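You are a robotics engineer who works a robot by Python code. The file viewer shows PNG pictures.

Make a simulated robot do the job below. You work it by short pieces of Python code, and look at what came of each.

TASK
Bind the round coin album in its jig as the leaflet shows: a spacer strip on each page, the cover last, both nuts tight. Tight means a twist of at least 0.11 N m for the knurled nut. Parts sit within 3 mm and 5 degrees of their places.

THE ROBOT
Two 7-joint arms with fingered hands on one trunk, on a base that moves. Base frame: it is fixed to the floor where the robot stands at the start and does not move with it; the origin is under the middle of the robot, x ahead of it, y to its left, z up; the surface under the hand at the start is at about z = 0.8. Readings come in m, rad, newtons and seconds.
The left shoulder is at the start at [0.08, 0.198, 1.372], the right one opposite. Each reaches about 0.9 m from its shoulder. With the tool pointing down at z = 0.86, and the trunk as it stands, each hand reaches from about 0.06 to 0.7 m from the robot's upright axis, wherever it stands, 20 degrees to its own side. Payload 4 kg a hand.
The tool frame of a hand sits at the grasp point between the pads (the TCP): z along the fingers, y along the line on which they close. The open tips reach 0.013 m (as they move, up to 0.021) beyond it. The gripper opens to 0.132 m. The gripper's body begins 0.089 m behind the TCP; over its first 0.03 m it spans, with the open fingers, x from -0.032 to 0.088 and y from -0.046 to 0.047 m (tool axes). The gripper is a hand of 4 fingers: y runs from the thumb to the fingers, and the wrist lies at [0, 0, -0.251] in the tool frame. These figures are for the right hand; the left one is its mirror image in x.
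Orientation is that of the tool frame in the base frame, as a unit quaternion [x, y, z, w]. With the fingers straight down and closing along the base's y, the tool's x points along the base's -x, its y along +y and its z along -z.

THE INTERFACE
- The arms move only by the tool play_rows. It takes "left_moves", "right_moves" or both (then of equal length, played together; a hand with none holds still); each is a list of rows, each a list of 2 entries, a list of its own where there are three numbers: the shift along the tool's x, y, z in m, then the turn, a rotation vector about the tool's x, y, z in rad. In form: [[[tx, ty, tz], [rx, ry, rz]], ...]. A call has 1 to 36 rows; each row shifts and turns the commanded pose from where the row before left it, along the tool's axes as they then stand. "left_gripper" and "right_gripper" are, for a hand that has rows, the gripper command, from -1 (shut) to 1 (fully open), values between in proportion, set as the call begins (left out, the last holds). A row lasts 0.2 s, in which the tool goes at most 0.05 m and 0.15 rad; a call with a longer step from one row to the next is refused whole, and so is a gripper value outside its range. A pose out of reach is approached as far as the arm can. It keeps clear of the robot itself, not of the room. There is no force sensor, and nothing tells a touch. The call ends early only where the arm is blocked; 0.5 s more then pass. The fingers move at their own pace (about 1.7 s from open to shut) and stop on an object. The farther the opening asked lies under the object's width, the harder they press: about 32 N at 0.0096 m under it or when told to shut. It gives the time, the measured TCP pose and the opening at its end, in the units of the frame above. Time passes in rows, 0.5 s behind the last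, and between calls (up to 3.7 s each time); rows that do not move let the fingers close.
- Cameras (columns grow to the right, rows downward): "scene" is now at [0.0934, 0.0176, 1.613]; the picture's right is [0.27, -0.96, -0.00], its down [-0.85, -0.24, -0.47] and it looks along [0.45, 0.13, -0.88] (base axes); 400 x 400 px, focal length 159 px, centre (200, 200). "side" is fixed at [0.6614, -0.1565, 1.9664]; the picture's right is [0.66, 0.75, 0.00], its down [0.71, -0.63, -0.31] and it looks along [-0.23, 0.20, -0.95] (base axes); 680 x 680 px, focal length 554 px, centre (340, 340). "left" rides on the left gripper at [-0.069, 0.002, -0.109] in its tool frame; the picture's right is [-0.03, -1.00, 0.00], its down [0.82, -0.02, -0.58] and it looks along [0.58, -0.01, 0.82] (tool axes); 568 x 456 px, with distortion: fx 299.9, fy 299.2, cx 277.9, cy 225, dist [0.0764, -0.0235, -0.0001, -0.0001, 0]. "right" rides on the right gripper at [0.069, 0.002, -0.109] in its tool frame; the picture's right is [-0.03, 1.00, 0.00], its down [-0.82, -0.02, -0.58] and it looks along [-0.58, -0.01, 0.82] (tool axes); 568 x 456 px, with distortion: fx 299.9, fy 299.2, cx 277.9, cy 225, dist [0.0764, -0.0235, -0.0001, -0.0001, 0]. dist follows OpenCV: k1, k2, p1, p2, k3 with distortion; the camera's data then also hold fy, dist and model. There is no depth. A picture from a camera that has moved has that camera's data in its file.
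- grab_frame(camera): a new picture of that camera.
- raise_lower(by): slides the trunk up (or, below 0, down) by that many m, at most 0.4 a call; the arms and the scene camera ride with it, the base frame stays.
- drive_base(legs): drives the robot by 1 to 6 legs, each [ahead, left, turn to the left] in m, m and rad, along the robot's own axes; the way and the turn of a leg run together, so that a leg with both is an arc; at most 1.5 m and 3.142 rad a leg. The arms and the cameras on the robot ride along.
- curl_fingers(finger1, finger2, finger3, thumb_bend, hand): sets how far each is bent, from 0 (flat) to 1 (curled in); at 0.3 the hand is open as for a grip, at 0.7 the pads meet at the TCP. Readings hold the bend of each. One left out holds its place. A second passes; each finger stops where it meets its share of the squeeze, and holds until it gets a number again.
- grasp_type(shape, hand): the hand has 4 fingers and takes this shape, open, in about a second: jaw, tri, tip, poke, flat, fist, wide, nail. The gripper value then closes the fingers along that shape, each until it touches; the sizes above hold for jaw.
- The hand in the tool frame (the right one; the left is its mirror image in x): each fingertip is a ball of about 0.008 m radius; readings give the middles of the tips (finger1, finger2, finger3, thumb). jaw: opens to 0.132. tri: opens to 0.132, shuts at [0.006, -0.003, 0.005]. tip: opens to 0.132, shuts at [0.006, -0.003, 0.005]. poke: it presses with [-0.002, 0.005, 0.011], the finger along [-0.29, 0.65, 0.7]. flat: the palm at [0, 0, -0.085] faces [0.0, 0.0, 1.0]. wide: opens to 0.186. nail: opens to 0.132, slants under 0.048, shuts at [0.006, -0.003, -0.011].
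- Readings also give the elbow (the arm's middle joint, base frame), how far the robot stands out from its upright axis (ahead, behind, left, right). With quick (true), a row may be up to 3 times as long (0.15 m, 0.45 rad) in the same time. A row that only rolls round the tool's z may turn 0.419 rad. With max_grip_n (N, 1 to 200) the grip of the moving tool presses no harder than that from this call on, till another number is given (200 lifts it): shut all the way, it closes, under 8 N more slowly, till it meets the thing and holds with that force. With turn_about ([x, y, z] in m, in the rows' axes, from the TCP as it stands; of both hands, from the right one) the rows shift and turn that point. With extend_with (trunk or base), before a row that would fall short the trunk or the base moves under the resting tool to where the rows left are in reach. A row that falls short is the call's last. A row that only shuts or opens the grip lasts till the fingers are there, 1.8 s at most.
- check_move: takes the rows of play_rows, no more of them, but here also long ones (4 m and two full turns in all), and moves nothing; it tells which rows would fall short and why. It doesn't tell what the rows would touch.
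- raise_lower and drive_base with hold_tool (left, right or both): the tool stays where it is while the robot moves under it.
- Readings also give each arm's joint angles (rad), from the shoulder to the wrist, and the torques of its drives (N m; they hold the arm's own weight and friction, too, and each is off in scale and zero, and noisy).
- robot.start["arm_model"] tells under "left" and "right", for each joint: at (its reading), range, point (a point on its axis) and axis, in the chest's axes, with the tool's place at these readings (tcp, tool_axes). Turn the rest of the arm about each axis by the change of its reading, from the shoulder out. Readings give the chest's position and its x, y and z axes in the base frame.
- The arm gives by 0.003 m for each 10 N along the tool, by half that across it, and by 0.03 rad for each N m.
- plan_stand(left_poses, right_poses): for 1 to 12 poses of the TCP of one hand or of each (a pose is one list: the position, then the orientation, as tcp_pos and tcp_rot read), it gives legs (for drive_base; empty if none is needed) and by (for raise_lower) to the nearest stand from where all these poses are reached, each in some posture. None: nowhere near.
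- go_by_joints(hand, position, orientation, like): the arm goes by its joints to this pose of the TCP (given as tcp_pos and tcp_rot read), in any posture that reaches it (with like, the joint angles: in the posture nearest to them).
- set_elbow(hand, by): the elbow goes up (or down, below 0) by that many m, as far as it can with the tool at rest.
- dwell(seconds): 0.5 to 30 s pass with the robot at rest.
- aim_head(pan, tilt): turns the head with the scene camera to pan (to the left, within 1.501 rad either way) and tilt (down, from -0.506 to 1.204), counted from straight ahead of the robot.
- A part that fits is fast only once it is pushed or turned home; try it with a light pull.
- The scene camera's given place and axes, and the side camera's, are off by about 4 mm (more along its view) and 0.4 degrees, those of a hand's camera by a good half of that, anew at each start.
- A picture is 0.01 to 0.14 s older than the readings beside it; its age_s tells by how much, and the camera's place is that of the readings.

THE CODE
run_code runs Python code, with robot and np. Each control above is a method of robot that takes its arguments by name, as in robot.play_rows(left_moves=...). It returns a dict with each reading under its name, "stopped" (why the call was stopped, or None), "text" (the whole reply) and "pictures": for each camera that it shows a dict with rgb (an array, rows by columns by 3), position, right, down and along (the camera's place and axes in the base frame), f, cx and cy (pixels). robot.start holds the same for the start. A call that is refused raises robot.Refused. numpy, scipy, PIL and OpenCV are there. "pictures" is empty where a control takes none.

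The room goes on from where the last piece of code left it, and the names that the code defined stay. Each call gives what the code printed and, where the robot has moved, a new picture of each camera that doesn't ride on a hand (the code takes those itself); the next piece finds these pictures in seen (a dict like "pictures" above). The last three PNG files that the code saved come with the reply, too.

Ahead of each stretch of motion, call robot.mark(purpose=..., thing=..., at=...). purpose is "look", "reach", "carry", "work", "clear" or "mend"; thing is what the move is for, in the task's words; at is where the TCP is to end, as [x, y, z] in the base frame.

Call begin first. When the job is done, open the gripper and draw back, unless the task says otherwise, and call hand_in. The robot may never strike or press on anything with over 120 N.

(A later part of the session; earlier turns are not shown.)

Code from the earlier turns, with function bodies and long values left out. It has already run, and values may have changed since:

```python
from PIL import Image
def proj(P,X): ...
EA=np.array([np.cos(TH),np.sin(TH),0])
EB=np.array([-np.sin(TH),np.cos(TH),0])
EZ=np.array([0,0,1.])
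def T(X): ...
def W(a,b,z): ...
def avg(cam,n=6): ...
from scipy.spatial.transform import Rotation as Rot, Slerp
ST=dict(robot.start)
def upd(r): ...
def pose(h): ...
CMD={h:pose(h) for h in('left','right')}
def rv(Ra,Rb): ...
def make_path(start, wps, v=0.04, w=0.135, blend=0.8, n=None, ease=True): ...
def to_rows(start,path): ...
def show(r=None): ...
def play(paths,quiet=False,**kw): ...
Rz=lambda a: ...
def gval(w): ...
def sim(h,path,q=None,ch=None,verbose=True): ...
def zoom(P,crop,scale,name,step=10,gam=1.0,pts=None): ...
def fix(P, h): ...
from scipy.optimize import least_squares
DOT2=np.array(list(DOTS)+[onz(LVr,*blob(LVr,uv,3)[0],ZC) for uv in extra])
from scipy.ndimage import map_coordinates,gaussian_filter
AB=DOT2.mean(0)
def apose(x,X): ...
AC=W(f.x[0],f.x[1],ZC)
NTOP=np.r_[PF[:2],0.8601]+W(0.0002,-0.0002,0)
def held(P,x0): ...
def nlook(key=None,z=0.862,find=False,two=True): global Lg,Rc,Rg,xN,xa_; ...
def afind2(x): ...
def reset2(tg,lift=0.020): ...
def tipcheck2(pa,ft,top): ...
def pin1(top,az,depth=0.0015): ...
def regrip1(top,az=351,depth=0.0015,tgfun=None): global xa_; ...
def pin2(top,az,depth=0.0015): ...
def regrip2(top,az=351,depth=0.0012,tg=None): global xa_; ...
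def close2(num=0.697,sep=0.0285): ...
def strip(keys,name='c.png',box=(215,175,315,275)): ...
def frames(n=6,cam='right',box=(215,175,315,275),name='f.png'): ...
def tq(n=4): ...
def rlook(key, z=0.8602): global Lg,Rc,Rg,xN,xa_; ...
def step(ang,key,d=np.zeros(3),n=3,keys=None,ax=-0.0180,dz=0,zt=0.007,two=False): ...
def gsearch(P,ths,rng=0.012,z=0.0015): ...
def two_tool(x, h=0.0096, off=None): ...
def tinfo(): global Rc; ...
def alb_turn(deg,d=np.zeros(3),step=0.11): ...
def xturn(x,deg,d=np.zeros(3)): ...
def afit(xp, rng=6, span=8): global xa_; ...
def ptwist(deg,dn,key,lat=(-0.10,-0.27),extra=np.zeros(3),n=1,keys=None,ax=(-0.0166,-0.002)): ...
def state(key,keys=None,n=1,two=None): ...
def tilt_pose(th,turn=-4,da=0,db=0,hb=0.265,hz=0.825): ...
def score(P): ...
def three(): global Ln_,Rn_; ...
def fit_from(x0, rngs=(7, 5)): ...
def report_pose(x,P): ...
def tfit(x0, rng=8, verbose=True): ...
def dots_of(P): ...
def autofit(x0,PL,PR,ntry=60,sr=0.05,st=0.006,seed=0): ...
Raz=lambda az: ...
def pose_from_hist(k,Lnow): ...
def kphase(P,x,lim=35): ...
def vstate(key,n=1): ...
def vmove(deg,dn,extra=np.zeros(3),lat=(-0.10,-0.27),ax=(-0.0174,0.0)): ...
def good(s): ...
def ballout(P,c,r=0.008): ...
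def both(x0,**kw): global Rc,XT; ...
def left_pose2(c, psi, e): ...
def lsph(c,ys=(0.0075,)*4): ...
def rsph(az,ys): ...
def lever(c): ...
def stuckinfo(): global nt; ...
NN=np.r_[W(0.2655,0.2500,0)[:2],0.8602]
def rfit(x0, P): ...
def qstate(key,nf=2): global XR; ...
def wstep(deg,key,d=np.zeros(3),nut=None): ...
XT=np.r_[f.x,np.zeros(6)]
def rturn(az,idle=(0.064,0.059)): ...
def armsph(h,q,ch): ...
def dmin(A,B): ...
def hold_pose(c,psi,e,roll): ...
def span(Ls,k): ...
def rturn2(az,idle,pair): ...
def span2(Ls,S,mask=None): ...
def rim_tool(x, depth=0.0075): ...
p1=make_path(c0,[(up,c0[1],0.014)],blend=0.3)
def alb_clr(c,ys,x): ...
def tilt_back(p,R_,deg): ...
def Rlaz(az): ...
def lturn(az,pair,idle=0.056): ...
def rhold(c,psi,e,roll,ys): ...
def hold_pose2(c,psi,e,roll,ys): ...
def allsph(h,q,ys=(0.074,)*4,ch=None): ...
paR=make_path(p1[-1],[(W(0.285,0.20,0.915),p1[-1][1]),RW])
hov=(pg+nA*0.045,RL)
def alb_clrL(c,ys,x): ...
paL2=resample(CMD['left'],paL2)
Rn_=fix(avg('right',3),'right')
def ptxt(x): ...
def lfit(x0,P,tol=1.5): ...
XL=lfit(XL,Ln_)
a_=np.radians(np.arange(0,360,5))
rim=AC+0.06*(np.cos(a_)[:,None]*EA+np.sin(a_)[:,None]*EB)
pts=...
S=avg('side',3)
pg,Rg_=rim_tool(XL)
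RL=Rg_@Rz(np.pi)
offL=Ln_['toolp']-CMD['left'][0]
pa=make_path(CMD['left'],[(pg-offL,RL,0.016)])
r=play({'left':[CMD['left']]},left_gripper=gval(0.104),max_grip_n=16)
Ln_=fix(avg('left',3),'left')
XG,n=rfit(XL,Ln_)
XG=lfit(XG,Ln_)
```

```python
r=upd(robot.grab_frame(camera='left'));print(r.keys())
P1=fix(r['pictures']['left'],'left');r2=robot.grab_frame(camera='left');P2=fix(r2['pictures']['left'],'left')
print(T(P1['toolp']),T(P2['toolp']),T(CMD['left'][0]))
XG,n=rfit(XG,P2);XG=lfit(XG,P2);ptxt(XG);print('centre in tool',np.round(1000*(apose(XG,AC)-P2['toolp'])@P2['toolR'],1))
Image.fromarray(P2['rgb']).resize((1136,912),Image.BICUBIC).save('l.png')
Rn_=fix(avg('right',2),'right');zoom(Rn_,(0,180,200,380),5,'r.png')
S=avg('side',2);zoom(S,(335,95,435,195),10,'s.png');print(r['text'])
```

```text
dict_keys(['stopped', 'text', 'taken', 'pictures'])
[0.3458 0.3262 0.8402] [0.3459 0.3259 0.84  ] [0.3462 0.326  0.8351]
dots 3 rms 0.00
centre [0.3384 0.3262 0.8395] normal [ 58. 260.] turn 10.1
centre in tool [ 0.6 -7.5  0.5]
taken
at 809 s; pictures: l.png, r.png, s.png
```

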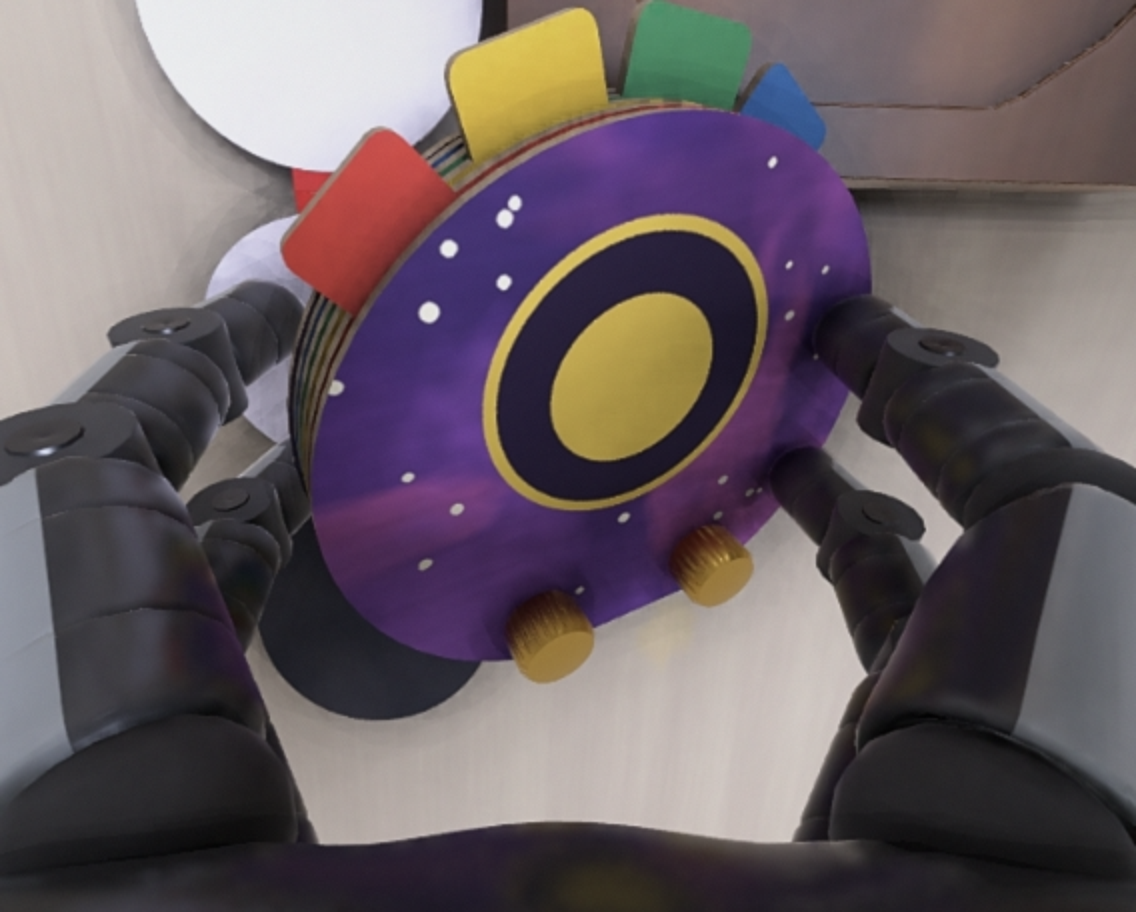

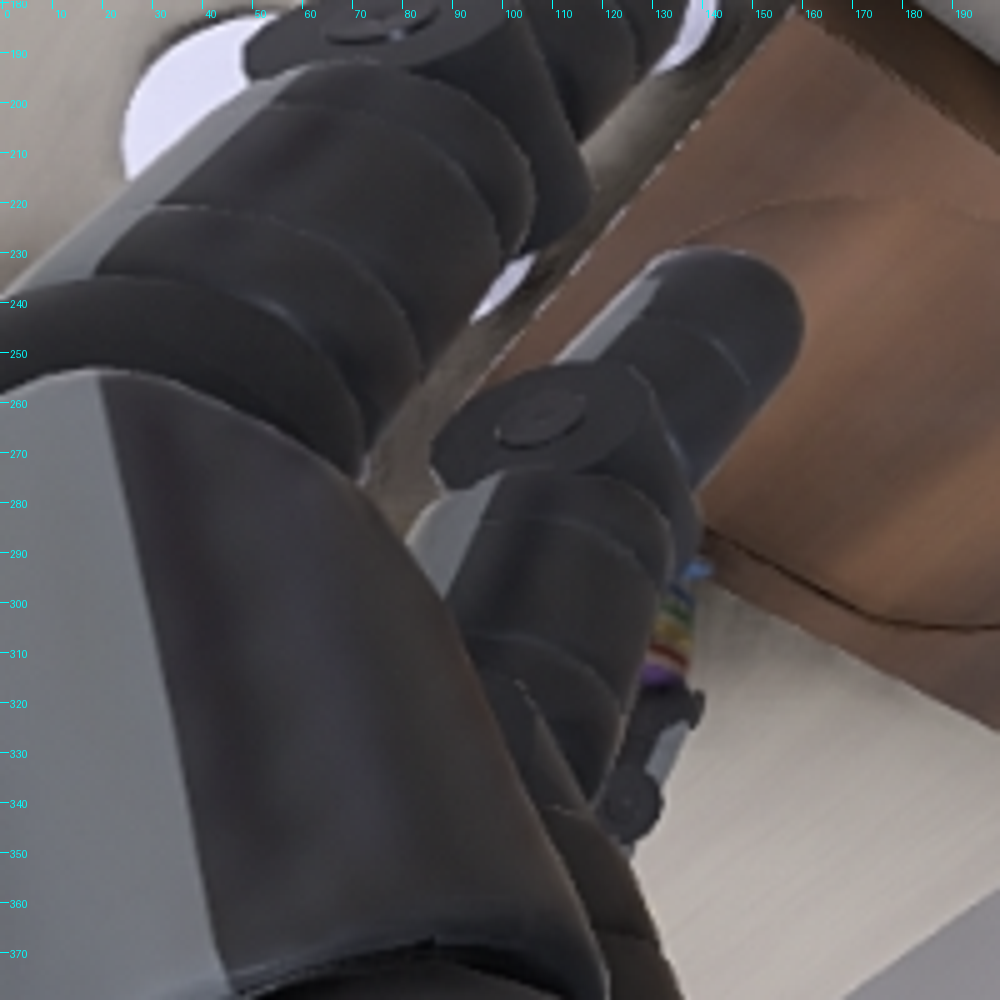

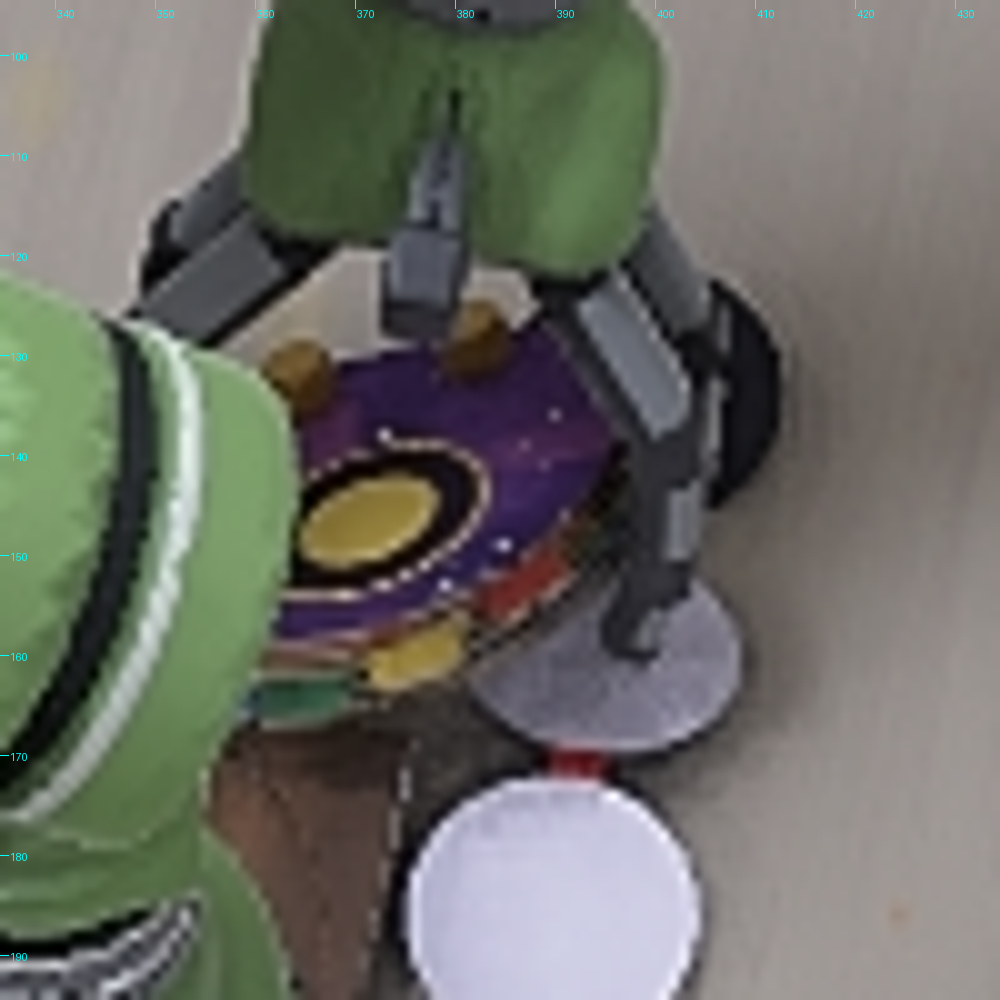

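```python
r=upd(robot.dwell(seconds=0.5));show();print(np.round(1000*np.array(ST['left_fingertips']),1),ST['left_bend'],ST['left_joint torques'])
P2=fix(avg('left',2),'left')
def xfrom(x,rot_vec,d=np.zeros(3)):
    # turn pose x about the album's centre (base axes), then shift it
    c=apose(x,AC);y=np.zeros(12);y[:3]=(Rot.from_rotvec(rot_vec)*Rot.from_rotvec(x[:3])).as_rotvec();y[3:6]=c+d-apose(y,AC);return y
print(np.round(proj(Ln_,apose(XL,DOT2))).tolist());print(np.round(dots_of(P2),1).tolist())
def lauto(x0,P,ntry=150,sr=0.08,st=0.006,seed=0):
    D=dots_of(P);rs=np.random.RandomState(seed);best=(-1,None)
    def match(x,tol):
        uv=proj(P,apose(x,DOT2));d=np.linalg.norm(uv[:,None]-D[None],axis=2);j=d.argmin(1);dd=d.min(1)
        return {i:D[j[i]] for i in range(len(uv)) if dd[i]<tol and d[:,j[i]].argmin()==i}
    for k in range(ntry):
        x=xfrom(x0,rs.randn(3)*sr*(k>0),rs.randn(3)*st*(k>0));ok=True
        for tol in (16,9,4,1.5):
            o=match(x,tol)
            if len(o)<5: ok=False;break
            f=least_squares(lambda y:((proj(P,apose(y,DOT2[list(o)]))-np.array(list(o.values())))/0.5).ravel(),x[:6],x_scale=0.001,loss='cauchy',max_nfev=25);x[:6]=f.x
        if not ok: continue
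        s=len(match(x,1.0))
        if s>best[0]: best=(s,x.copy())
        if s>=13: break
    print('matched',best[0]);return best[1]
XG=lauto(xfrom(XL,-EB*0.5,W(-0.01,0,0.015)),P2);XG=lfit(XG,P2);ptxt(XG)
def fing_alb(P,x,h='left'):
    ft=np.array(ST[h+'_fingertips']);X=P['toolp']+ft@P['toolR'].T;Y=1000*T(AB+Rot.from_rotvec(x[:3]).inv().apply(X-AB-x[3:6])-AC)
    print('tips in album frame (a,b,z,r)',np.round(np.c_[Y,np.hypot(Y[:,0],Y[:,1])],1).tolist(),'z',np.round(X[:,2],4))
fing_alb(P2,XG)
a_=np.radians(np.arange(0,360,30));X=AC-EZ*0.0228+0.06*(np.cos(a_)[:,None]*EA+np.sin(a_)[:,None]*EB);print(np.round(T(apose(XG,X)),3))
Image.fromarray(P2['rgb']).resize((1136,912),Image.BICUBIC).save('l.png')
```

```text
left tab [0.3463 0.3254 0.8384] err mm [ 0.1 -0.6  3.3] mrad [ 1.  1. -3.] w 0.1029 q [ 0.39 -0.2   1.1   0.74  2.57  2.22  1.8 ] clr (0.081, 'table', 4)
right tab [0.3182 0.0377 0.9474] err mm [-1.8 -2.3 -2.6] mrad [12.  5. 12.] w 0.1093 q [-0.64 -0.62  1.58  0.93  0.9  -2.4  -2.18] clr (0.068, 'circ', 5)
t 811.4 chest [-0.0425 -0.0594  1.3431]
[[-18.3  58.5   6.1]
 [ 18.6  58.5   4.8]
 [ 18.  -59.1   4.9]
 [-19.2 -59.9   4.5]] [0.39, 0.39, 0.39, 0.39] [0.01, 8.61, 10.67, 4.79, 0.48, 0.1, -0.01]
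[[201.0, 197.0], [188.0, 217.0], [281.0, 233.0], [337.0, 233.0], [354.0, 247.0], [335.0, 252.0], [324.0, 258.0], [259.0, 261.0], [227.0, 265.0], [182.0, 176.0], [191.0, 108.0], [198.0, 84.0], [222.0, 103.0], [353.0, 76.0], [368.0, 129.0], [371.0, 156.0], [391.0, 137.0], [390.0, 183.0]]
[[300.1, 60.9], [341.3, 61.1], [291.1, 62.0], [335.9, 62.2], [281.0, 63.8], [272.0, 66.0], [264.8, 68.2], [256.0, 71.3], [251.1, 73.1], [245.8, 75.3], [241.9, 77.2], [232.0, 82.1], [386.2, 82.7], [353.3, 84.2], [225.0, 85.9], [391.8, 85.6], [217.0, 91.0], [395.8, 98.0], [205.8, 98.8], [403.6, 102.2], [199.0, 104.0], [218.1, 109.6], [191.9, 109.8], [408.3, 110.8], [184.2, 117.0], [214.0, 120.4], [178.1, 123.1], [415.1, 129.1], [170.2, 132.1], [188.3, 134.0], [369.2, 134.1], [184.5, 134.8], [389.4, 135.8], [163.0, 140.9], [218.3, 149.0], [418.4, 148.8], [216.4, 149.7], [154.8, 153.0], [372.7, 159.1], [149.0, 162.2], [179.0, 162.5], [182.5, 164.1], [112.8, 165.0], [176.8, 165.0], [181.8, 167.5], [445.4, 169.8], [115.0, 172.2], [141.9, 176.0], [390.3, 178.5], [105.6, 182.2], [139.1, 183.1], [117.8, 184.1], [415.1, 187.4], [135.7, 191.2], [120.5, 191.9], [412.2, 197.1], [137.2, 203.0], [134.6, 204.5], [442.0, 208.1], [406.2, 213.1], [403.0, 220.9], [62.0, 230.9], [67.0, 232.1], [124.5, 233.6], [346.8, 241.7], [178.2, 245.1], [367.2, 246.4], [362.0, 247.9], [385.3, 250.3], [125.0, 256.6], [346.2, 259.4], [205.4, 260.0], [295.1, 261.9], [99.4, 264.2], [134.3, 269.0], [369.2, 269.2], [139.0, 280.9], [192.8, 287.0], [105.6, 288.1], [461.8, 288.3], [275.9, 298.1], [109.8, 299.0], [458.3, 302.0], [314.0, 306.2], [112.7, 307.0], [311.1, 307.3], [455.4, 308.2], [300.0, 312.4], [296.0, 314.2]]
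matched 4
dots 6 rms 0.49
centre [0.335  0.328  0.8532] normal [-468.  295.] turn 10.2
tips in album frame (a,b,z,r) [[50.4, -13.7, -52.6, 52.3], [51.7, 23.0, -48.5, 56.6], [-52.0, 19.7, 6.9, 55.6], [-53.2, -17.4, 4.6, 55.9]] z [0.8361 0.8278 0.8294 0.8394]
[[0.399 0.331 0.861]
 [0.392 0.358 0.847]
 [0.372 0.375 0.83 ]
 [0.346 0.378 0.814]
 [0.319 0.365 0.804]
 [0.3   0.341 0.801]
 [0.293 0.312 0.808]
 [0.3   0.285 0.821]
 [0.319 0.268 0.838]
 [0.346 0.265 0.854]
 [0.372 0.277 0.865]
 [0.392 0.301 0.867]]
at 811 s; pictures: scene, side, l.png
```

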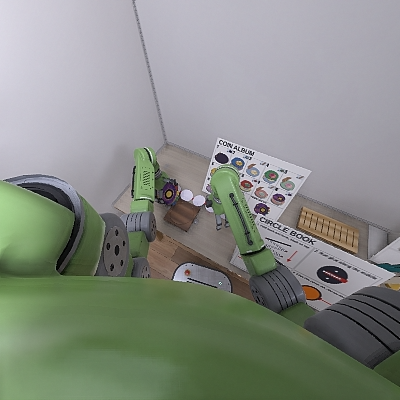

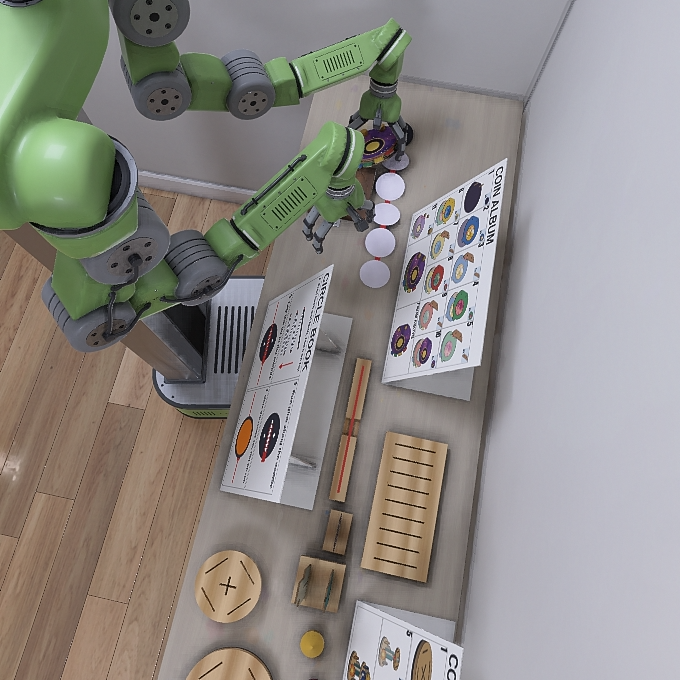

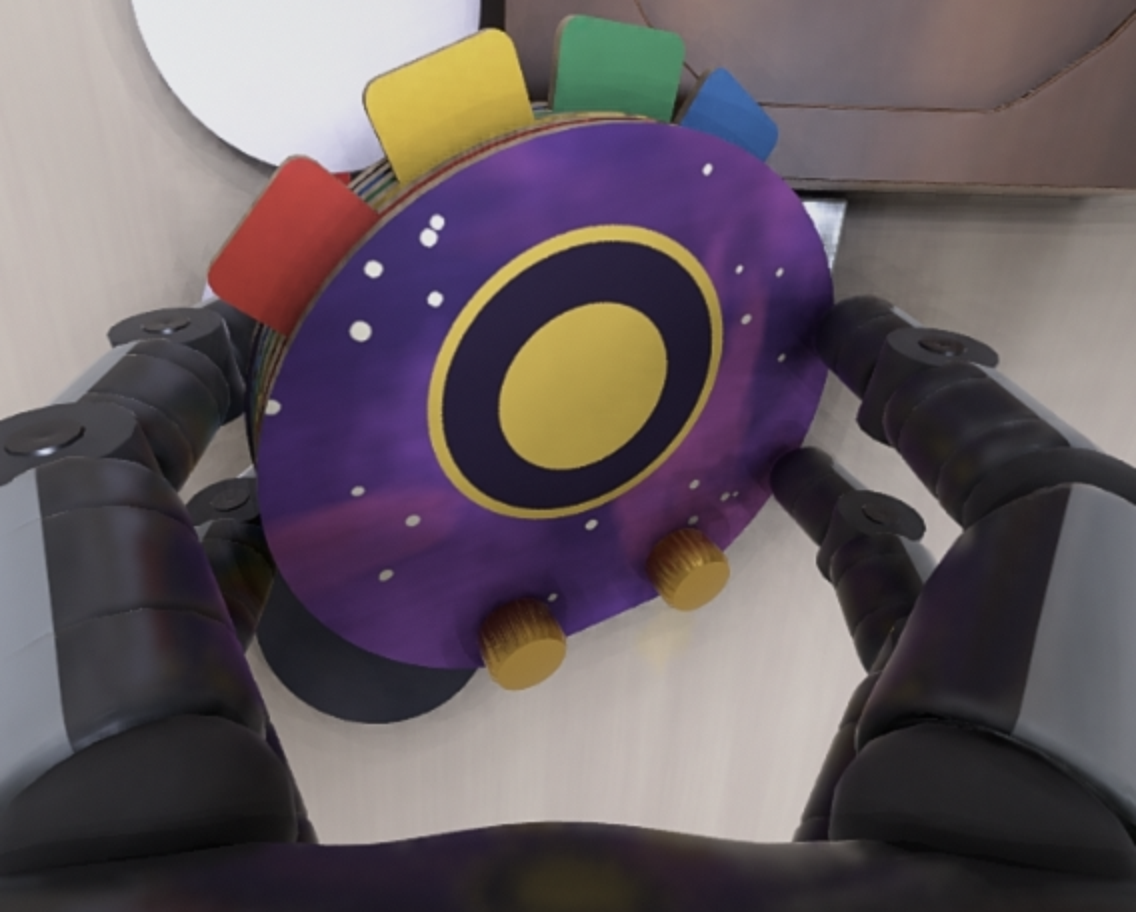

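```python
o={0:(206.4,260),1:(192.8,287),2:(295.1,261.9),3:(346.8,241.7),4:(362,247.9),5:(346.2,259.4),7:(275.9,298.1),9:(178.2,245.1),10:(179.6,165),11:(186.3,134.3),12:(217.2,149.3),13:(353.3,84.2),14:(369.2,134.1),15:(372.7,159.1),16:(389.4,135.8),17:(390.3,178.5)}
f=least_squares(lambda y:((proj(P2,apose(y,DOT2[list(o)]))-np.array(list(o.values())))/0.3).ravel(),XG[:6],x_scale=0.001,loss='soft_l1');XG[:6]=f.x;print(np.round(0.3*f.fun.reshape(-1,2),1).tolist());ptxt(XG);fing_alb(P2,XG)
print(np.round(T(apose(XG,X)),3).tolist())
P3=fix(avg('left',2),'left');print(T(P3['toolp']),T(P2['toolp']))
ft=np.array(ST['left_fingertips']);pts=np.vstack([proj(P3,apose(XG,DOT2)),proj(P3,P3['toolp']+ft@P3['toolR'].T)])
zoom(P3,(60,0,500,380),3,'l.png',pts=pts,gam=0.7)
```

```text
[[-1.1, -0.2], [-0.9, -0.0], [0.2, -0.2], [0.1, -0.0], [0.4, -0.3], [0.2, 0.2], [-0.3, 0.2], [0.5, 0.1], [0.1, 0.4], [-0.3, 0.1], [0.4, -0.8], [0.5, 0.3], [-0.2, -0.2], [-0.1, 0.3], [-0.1, -0.2], [-0.1, -0.0]]
centre [0.3383 0.3301 0.8488] normal [-410.  234.] turn 14.0
tips in album frame (a,b,z,r) [[50.0, -25.1, -43.5, 55.9], [54.3, 11.6, -42.1, 55.5], [-52.2, 21.6, 6.8, 56.5], [-56.6, -15.4, 7.2, 58.6]] z [0.8361 0.8278 0.8294 0.8394]
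[[0.402, 0.338, 0.85], [0.391, 0.365, 0.838], [0.369, 0.381, 0.824], [0.341, 0.382, 0.81], [0.315, 0.367, 0.802], [0.297, 0.341, 0.801], [0.293, 0.311, 0.807], [0.304, 0.285, 0.819], [0.326, 0.269, 0.834], [0.355, 0.268, 0.847], [0.381, 0.282, 0.855], [0.398, 0.308, 0.857]]
[0.3454 0.3255 0.838 ] [0.3454 0.3255 0.838 ]
at 811 s; pictures: l.png
```

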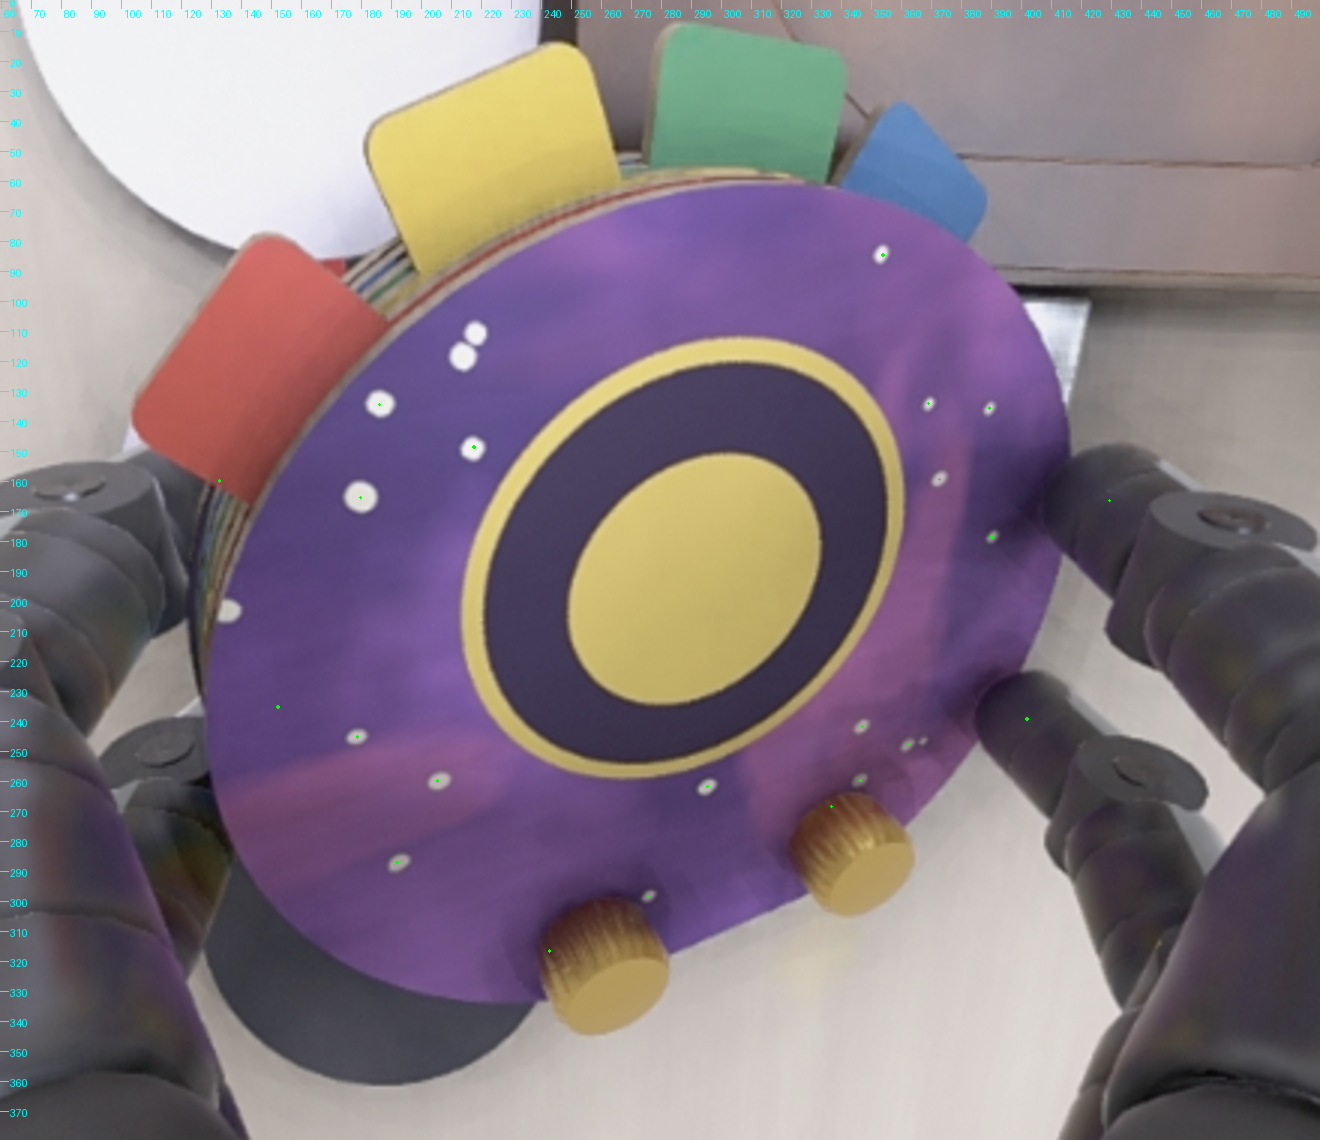

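```python
def lstate(x0,auto=True,save=True,nf=2):
    global XG,Ln_
    Ln_=fix(avg('left',nf),'left');P=Ln_
    x=lauto2(x0,P) if auto else x0
    XG=lfit(x,P);ptxt(XG);fing_alb(P,XG)
    print('centre in tool',np.round(1000*(apose(XG,AC)-P['toolp'])@P['toolR'],1),'normal in tool',np.round(1000*Rot.from_rotvec(XG[:3]).apply(EZ)@P['toolR'])[:2],'hand err',np.round(1000*T(pose('left')[0]-CMD['left'][0]),1),'tips',np.round(1000*np.array(ST['left_fingertips']),1).tolist())
    if save: zoom(P,(60,0,500,380),3,'l.png',pts=proj(P,apose(XG,DOT2)),gam=0.8)
def good_dots(P):
    D=dots_of(P);im=gaussian_filter(P['rgb'].astype(float),(0.6,0.6,0));out=[];a_=np.radians(np.arange(0,360,45))
    for u,v in D:
        c=map_coordinates(im[...,1],[[v],[u]],order=1)[0];ring=map_coordinates(im[...,1],[v+7*np.sin(a_),u+7*np.cos(a_)],order=1,mode='nearest')
        if c>np.sort(ring)[-3]+14: out.append((u,v))
    return np.array(out)
def lauto2(x0,P,ntry=300,seed=0):
    D=good_dots(P);rs=np.random.RandomState(seed);best=(-1,None);x0s=x0 if isinstance(x0,list) else [x0]
    def match(x,tol):
        uv=proj(P,apose(x,DOT2));d=np.linalg.norm(uv[:,None]-D[None],axis=2);j=d.argmin(1);dd=d.min(1)
        return {i:D[j[i]] for i in range(len(uv)) if dd[i]<tol and d[:,j[i]].argmin()==i}
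    for k in range(ntry):
        f_=k>=len(x0s);x=xfrom(x0s[k%len(x0s)],rs.randn(3)*0.09*f_,rs.randn(3)*0.005*f_);ok=True
        for tol in (20,10,4,1.6):
            o=match(x,tol)
            if len(o)<5: ok=False;break
            f=least_squares(lambda y:((proj(P,apose(y,DOT2[list(o)]))-np.array(list(o.values())))/(tol/6)).ravel(),x[:6],x_scale=0.001,loss='cauchy',max_nfev=25);x[:6]=f.x
        if not ok: continue
        s=len(match(x,1.2))
        if s>best[0]: best=(s,x.copy())
        if s>=12: break
    print('matched',best[0],'of',len(D));return best[1]
x=lauto2(xfrom(XL,-EB*0.5,W(-0.01,0,0.015)),P3);ptxt(x)
c0=CMD['left'];pa=[(c0[0]+EZ*z,c0[1]) for z in (0.0015,0.003,0.0045,0.006)]
robot.mark(purpose='mend',thing='coin album (let it settle)',at=[float(v) for v in pa[-1][0]])
r=play({'left':pa},quiet=True);XG0=XG.copy()
lstate([XG0,XL])
```

```text
matched 14 of 64
centre [0.3383 0.3301 0.8489] normal [-414.  234.] turn 13.9
matched 12 of 50
dots 12 rms 0.28
centre [0.3363 0.3305 0.8522] normal [-474.  217.] turn 15.9
tips in album frame (a,b,z,r) [[41.9, -24.7, -39.0, 48.6], [47.1, 11.1, -40.2, 48.4], [-37.4, 19.2, 6.8, 42.0], [-42.3, -17.1, 6.6, 45.6]] z [0.8442 0.8344 0.8364 0.8453]
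centre in tool [  2.4 -10.4  -8.2] normal in tool [   5. -480.] hand err [ 0.3 -0.2  2.9] tips [[-17.8, 47.1, 4.6], [18.4, 48.9, 5.2], [17.5, -48.1, 4.7], [-19.2, -48.9, 5.2]]
at 813 s; pictures: scene, side, l.png
```

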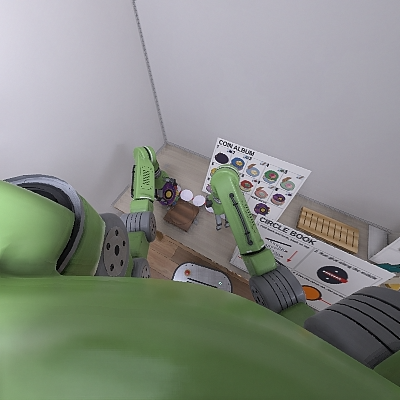

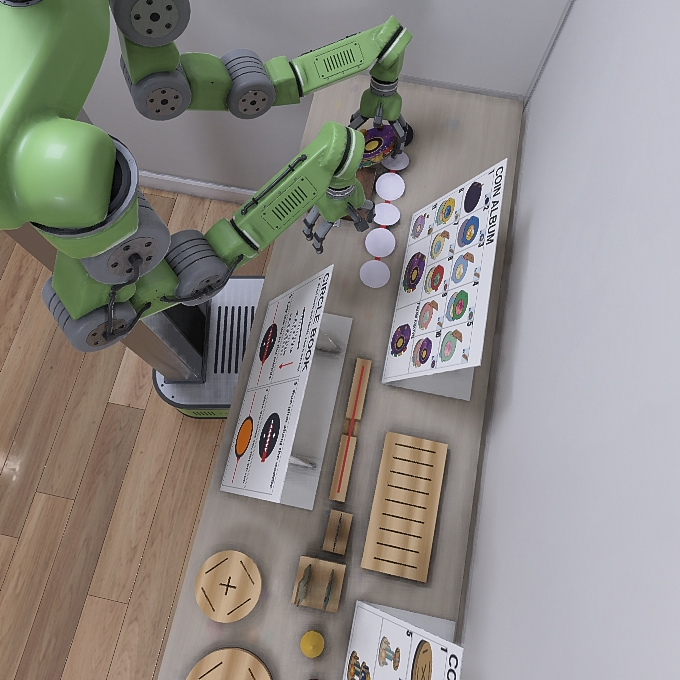

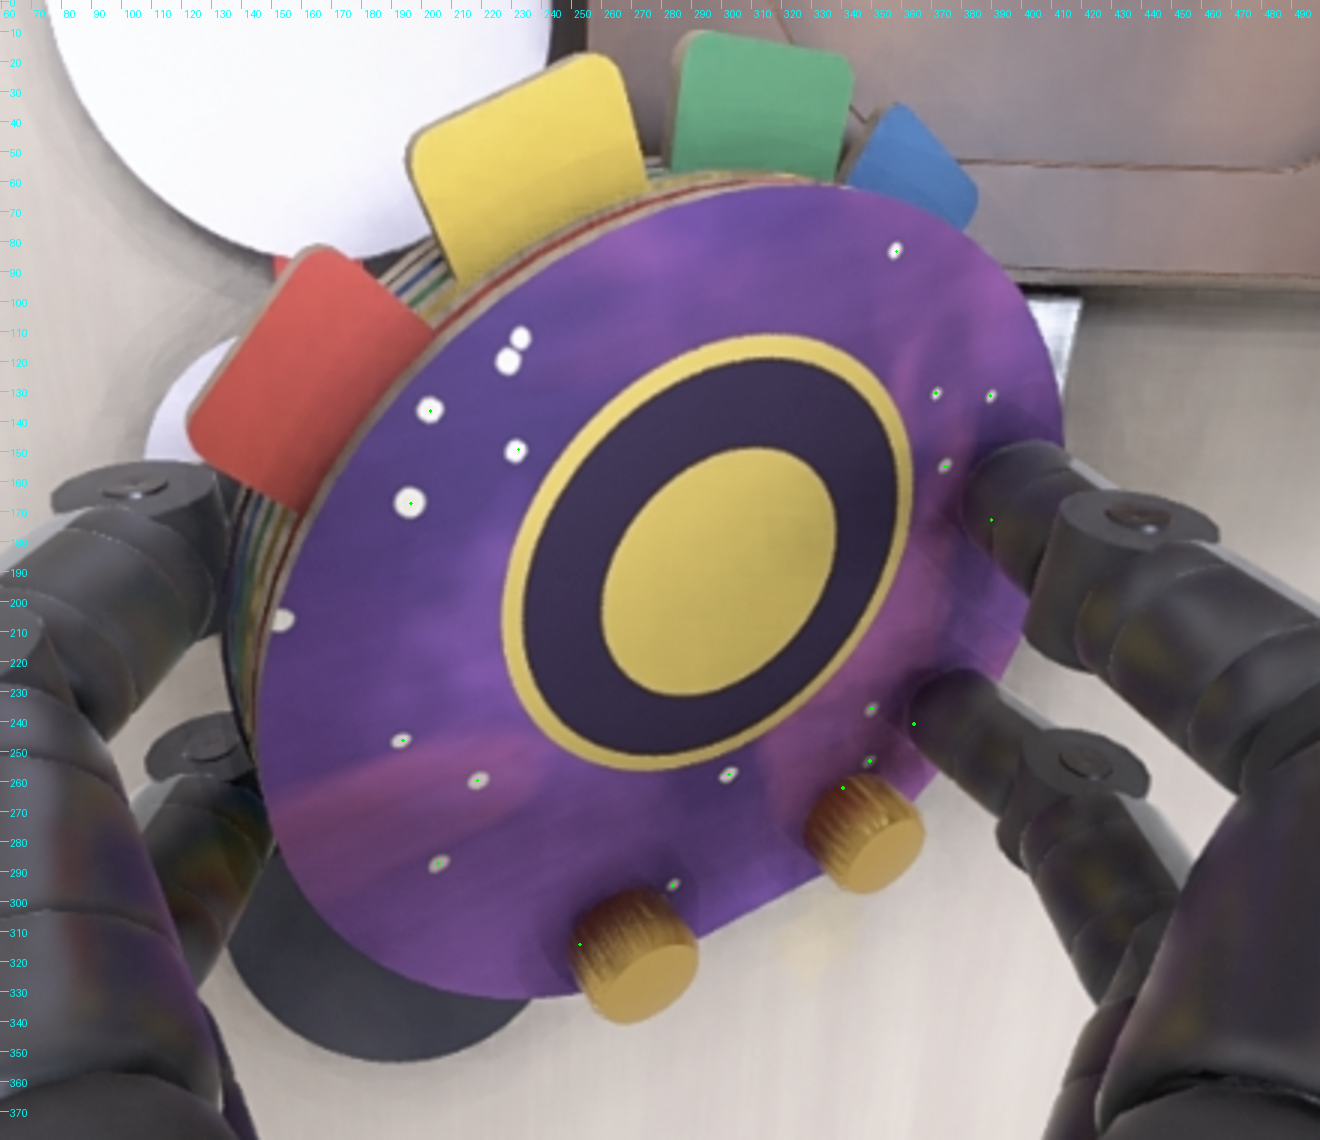

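```python
c0=CMD['left'];pa=[(c0[0]+EA*d+EZ*z,c0[1]) for d,z in ((0.002,0.001),(0.004,0.002),(0.006,0.002))]
robot.mark(purpose='mend',thing='coin album (let it settle)',at=[float(v) for v in pa[-1][0]])
r=play({'left':pa},left_gripper=1.0,max_grip_n=6);XG0=XG.copy()
lstate([xfrom(XL,EZ*0.2,W(0.006,0,0)),XL,XG0])
```

```text
left tab [0.3515 0.3257 0.8435] err mm [-0.6 -0.3  0.4] mrad [-6. -0. -3.] w 0.131 q [ 0.39 -0.2   1.1   0.74  2.56  2.23  1.81] clr (0.086, 'table', 4)
right tab [0.3183 0.0378 0.9474] err mm [-1.7 -2.2 -2.6] mrad [12.  5. 12.] w 0.1093 q [-0.65 -0.62  1.58  0.93  0.9  -2.4  -2.18] clr (0.068, 'circ', 5)
t 813.6 chest [-0.042  -0.0592  1.3431]
matched 16 of 62
dots 16 rms 0.34
centre [0.3449 0.3303 0.8379] normal [-57. 256.] turn 11.3
tips in album frame (a,b,z,r) [[74.2, -38.6, -4.7, 83.6], [80.2, -2.9, -4.8, 80.3], [-65.3, 21.0, 3.8, 68.6], [-70.9, -15.8, 3.6, 72.7]] z [0.8439 0.8345 0.8357 0.8451]
centre in tool [ 7.9 -5.8  4.9] normal in tool [  2. -57.] hand err [-0.6 -0.3  0.4] tips [[-18.0, 73.8, 5.0], [18.2, 73.9, 5.1], [17.9, -73.8, 5.0], [-19.3, -73.3, 5.1]]
at 814 s; pictures: scene, side, l.png
```

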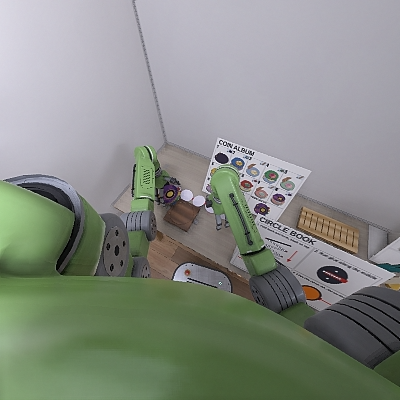

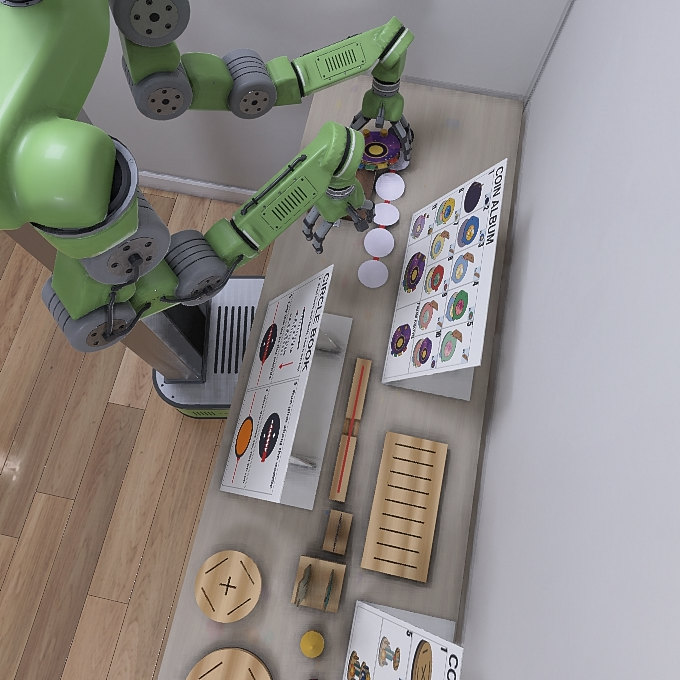

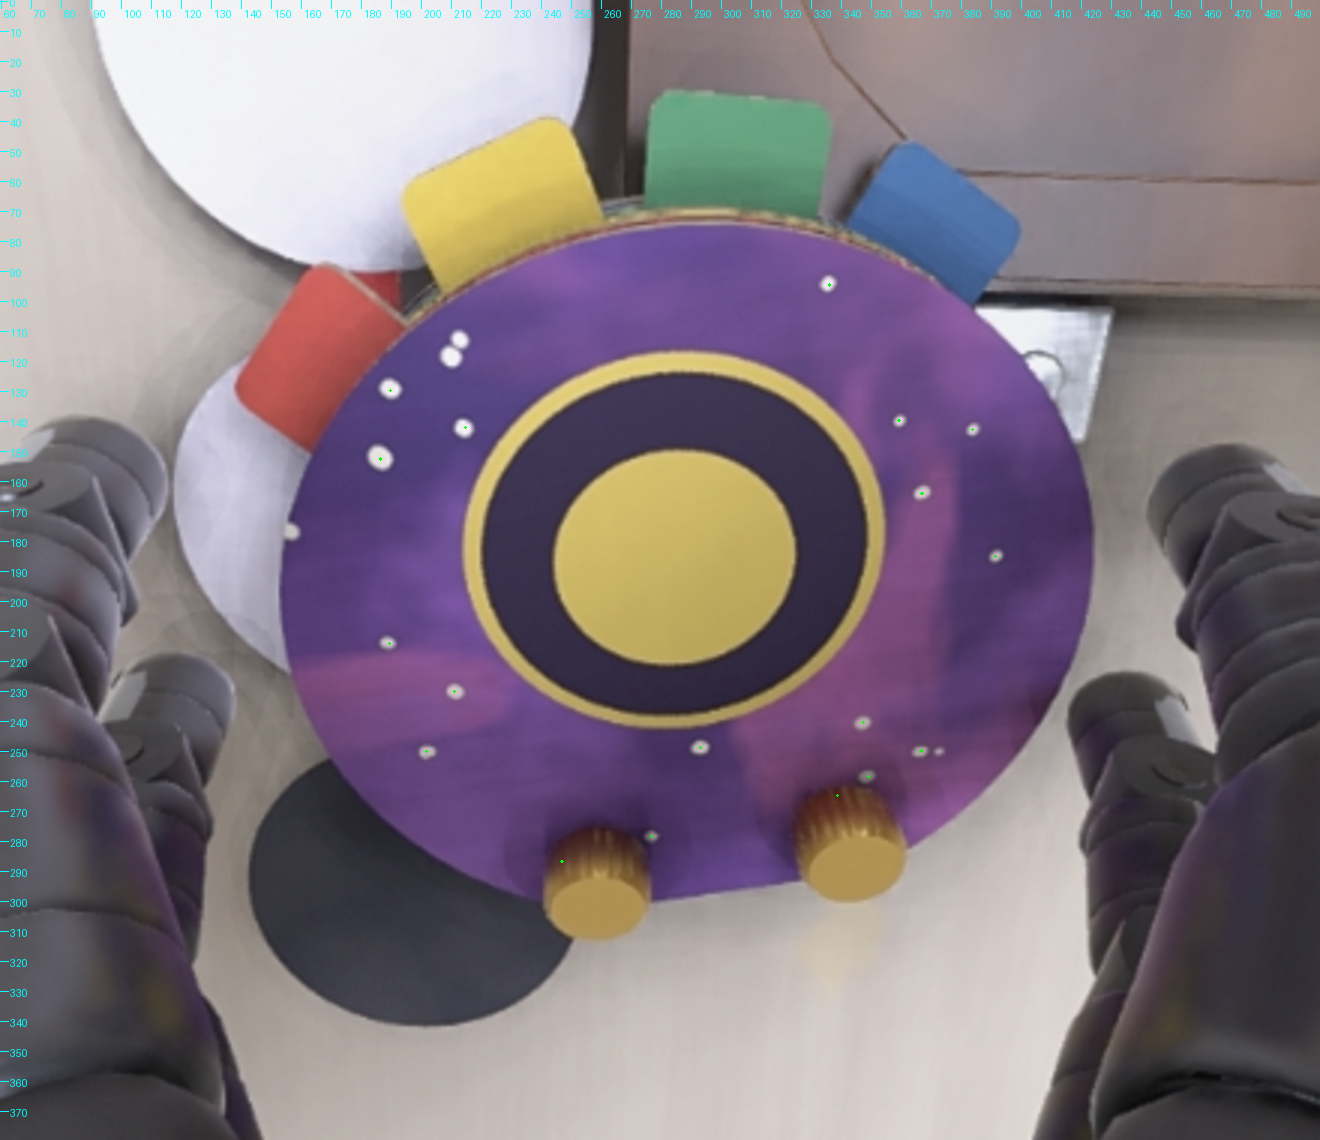

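```python
lstate(XG,auto=False,save=False)
pg,Rg_=rim_tool(XG,depth=0.0125);RL=Rg_@Rz(np.pi);offL=Ln_['toolp']-CMD['left'][0];print(T(offL));nA=Rot.from_rotvec(XG[:3]).apply(EZ)
pa=make_path(CMD['left'],[(pg-offL+nA*0.010,RL,0.008),(pg-offL,RL,0.006)],w=0.1,blend=0.6);print(len(pa),[alb_clrL((c[0]+offL,c[1]),(0.074,)*4,XG) for c in pa])
ft=np.array(ST['left_fingertips']);print(np.round(T(pg+ft@RL.T),4));sim('left',pa)
print(robot.check_move(left_moves=to_rows(CMD['left'],pa))['text'])
```

```text
dots 16 rms 0.35
centre [0.3449 0.3303 0.8379] normal [-57. 256.] turn 11.3
tips in album frame (a,b,z,r) [[74.2, -38.6, -4.7, 83.6], [80.2, -2.9, -4.8, 80.3], [-65.3, 21.0, 3.8, 68.6], [-70.9, -15.8, 3.6, 72.7]] z [0.8439 0.8345 0.8357 0.8451]
centre in tool [ 7.9 -5.8  4.9] normal in tool [  2. -57.] hand err [-0.6 -0.3  0.4] tips [[-18.0, 73.8, 5.0], [18.2, 73.9, 5.1], [17.9, -73.8, 5.0], [-19.3, -73.3, 5.1]]
[-0.0012 -0.002   0.0015]
6 [np.float64(2.2), np.float64(4.6), np.float64(7.0), np.float64(7.4), np.float64(7.1), np.float64(7.0)]
[[0.4214 0.3245 0.831 ]
 [0.4147 0.3588 0.8214]
 [0.2699 0.3295 0.8207]
 [0.2774 0.2944 0.8304]]
left rows 6 worst (0.07, 'table', 4, 5) col 0.031 3 ikerr 0.0002 q [ 0.42 -0.22  1.04  0.81  2.64  2.15  1.99]
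every row is in reach
left fingertips at the last pose, as now bent (base frame): [[0.143, 0.516, 0.831], [0.117, 0.539, 0.821], [0.018, 0.428, 0.82], [0.045, 0.404, 0.83]]
at 814 s; pictures: scene, side
```

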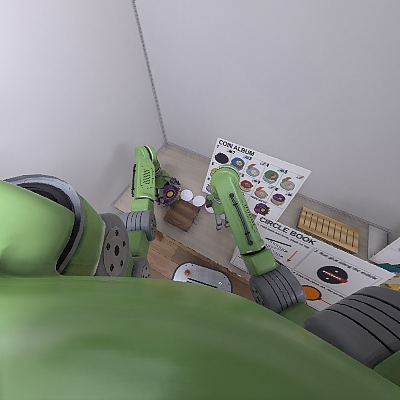

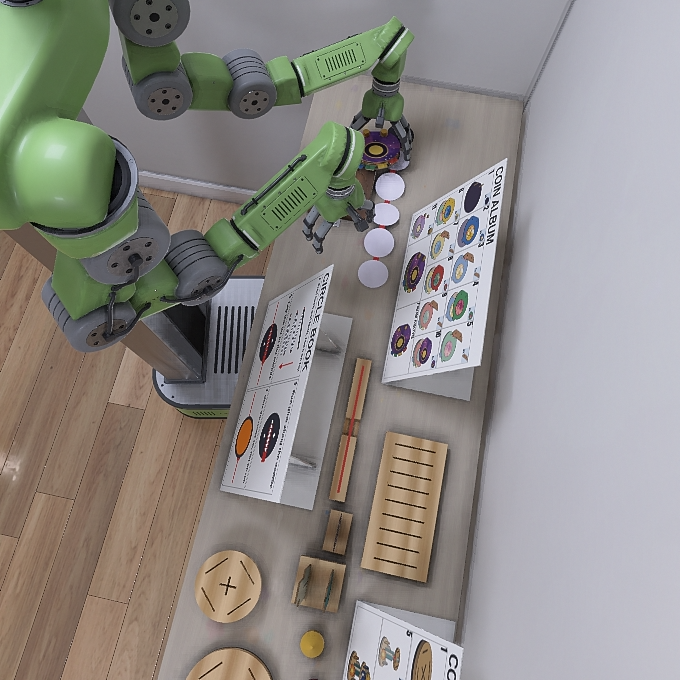

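```python
robot.mark(purpose='mend',thing='coin album (grip across its rim)',at=[float(v) for v in pg])
r=play({'left':pa});print(ST['left_joint torques'])
lstate(XG)
```

```text
left tab [0.3456 0.33   0.8293] err mm [-0.9 -0.3  0.1] mrad [ 2. -4.  2.] w 0.1312 q [ 0.42 -0.23  1.04  0.82  2.64  2.16  1.98] clr (0.072, 'table', 4)
right tab [0.3184 0.0378 0.9473] err mm [-1.6 -2.2 -2.7] mrad [12.  5. 12.] w 0.1093 q [-0.65 -0.62  1.58  0.93  0.9  -2.4  -2.18] clr (0.069, 'circ', 5)
t 815.1 chest [-0.0421 -0.0591  1.3431]
[0.44, 8.94, 12.02, 5.81, 0.39, 0.17, 0.02]
matched 15 of 61
dots 15 rms 0.37
centre [0.3457 0.3301 0.8374] normal [-59. 259.] turn 11.4
tips in album frame (a,b,z,r) [[73.4, -18.0, -12.9, 75.6], [73.6, 18.2, -13.0, 75.8], [-74.1, 18.5, -12.4, 76.3], [-73.7, -18.7, -12.4, 76.1]] z [0.8302 0.8205 0.8201 0.8299]
centre in tool [-0.3  0.3 -7.6] normal in tool [-1. -4.] hand err [-0.9 -0.3  0.1] tips [[-18.0, 73.8, 5.0], [18.2, 73.9, 5.1], [17.9, -73.8, 5.0], [-19.3, -73.3, 5.1]]
at 815 s; pictures: scene, side, l.png
```

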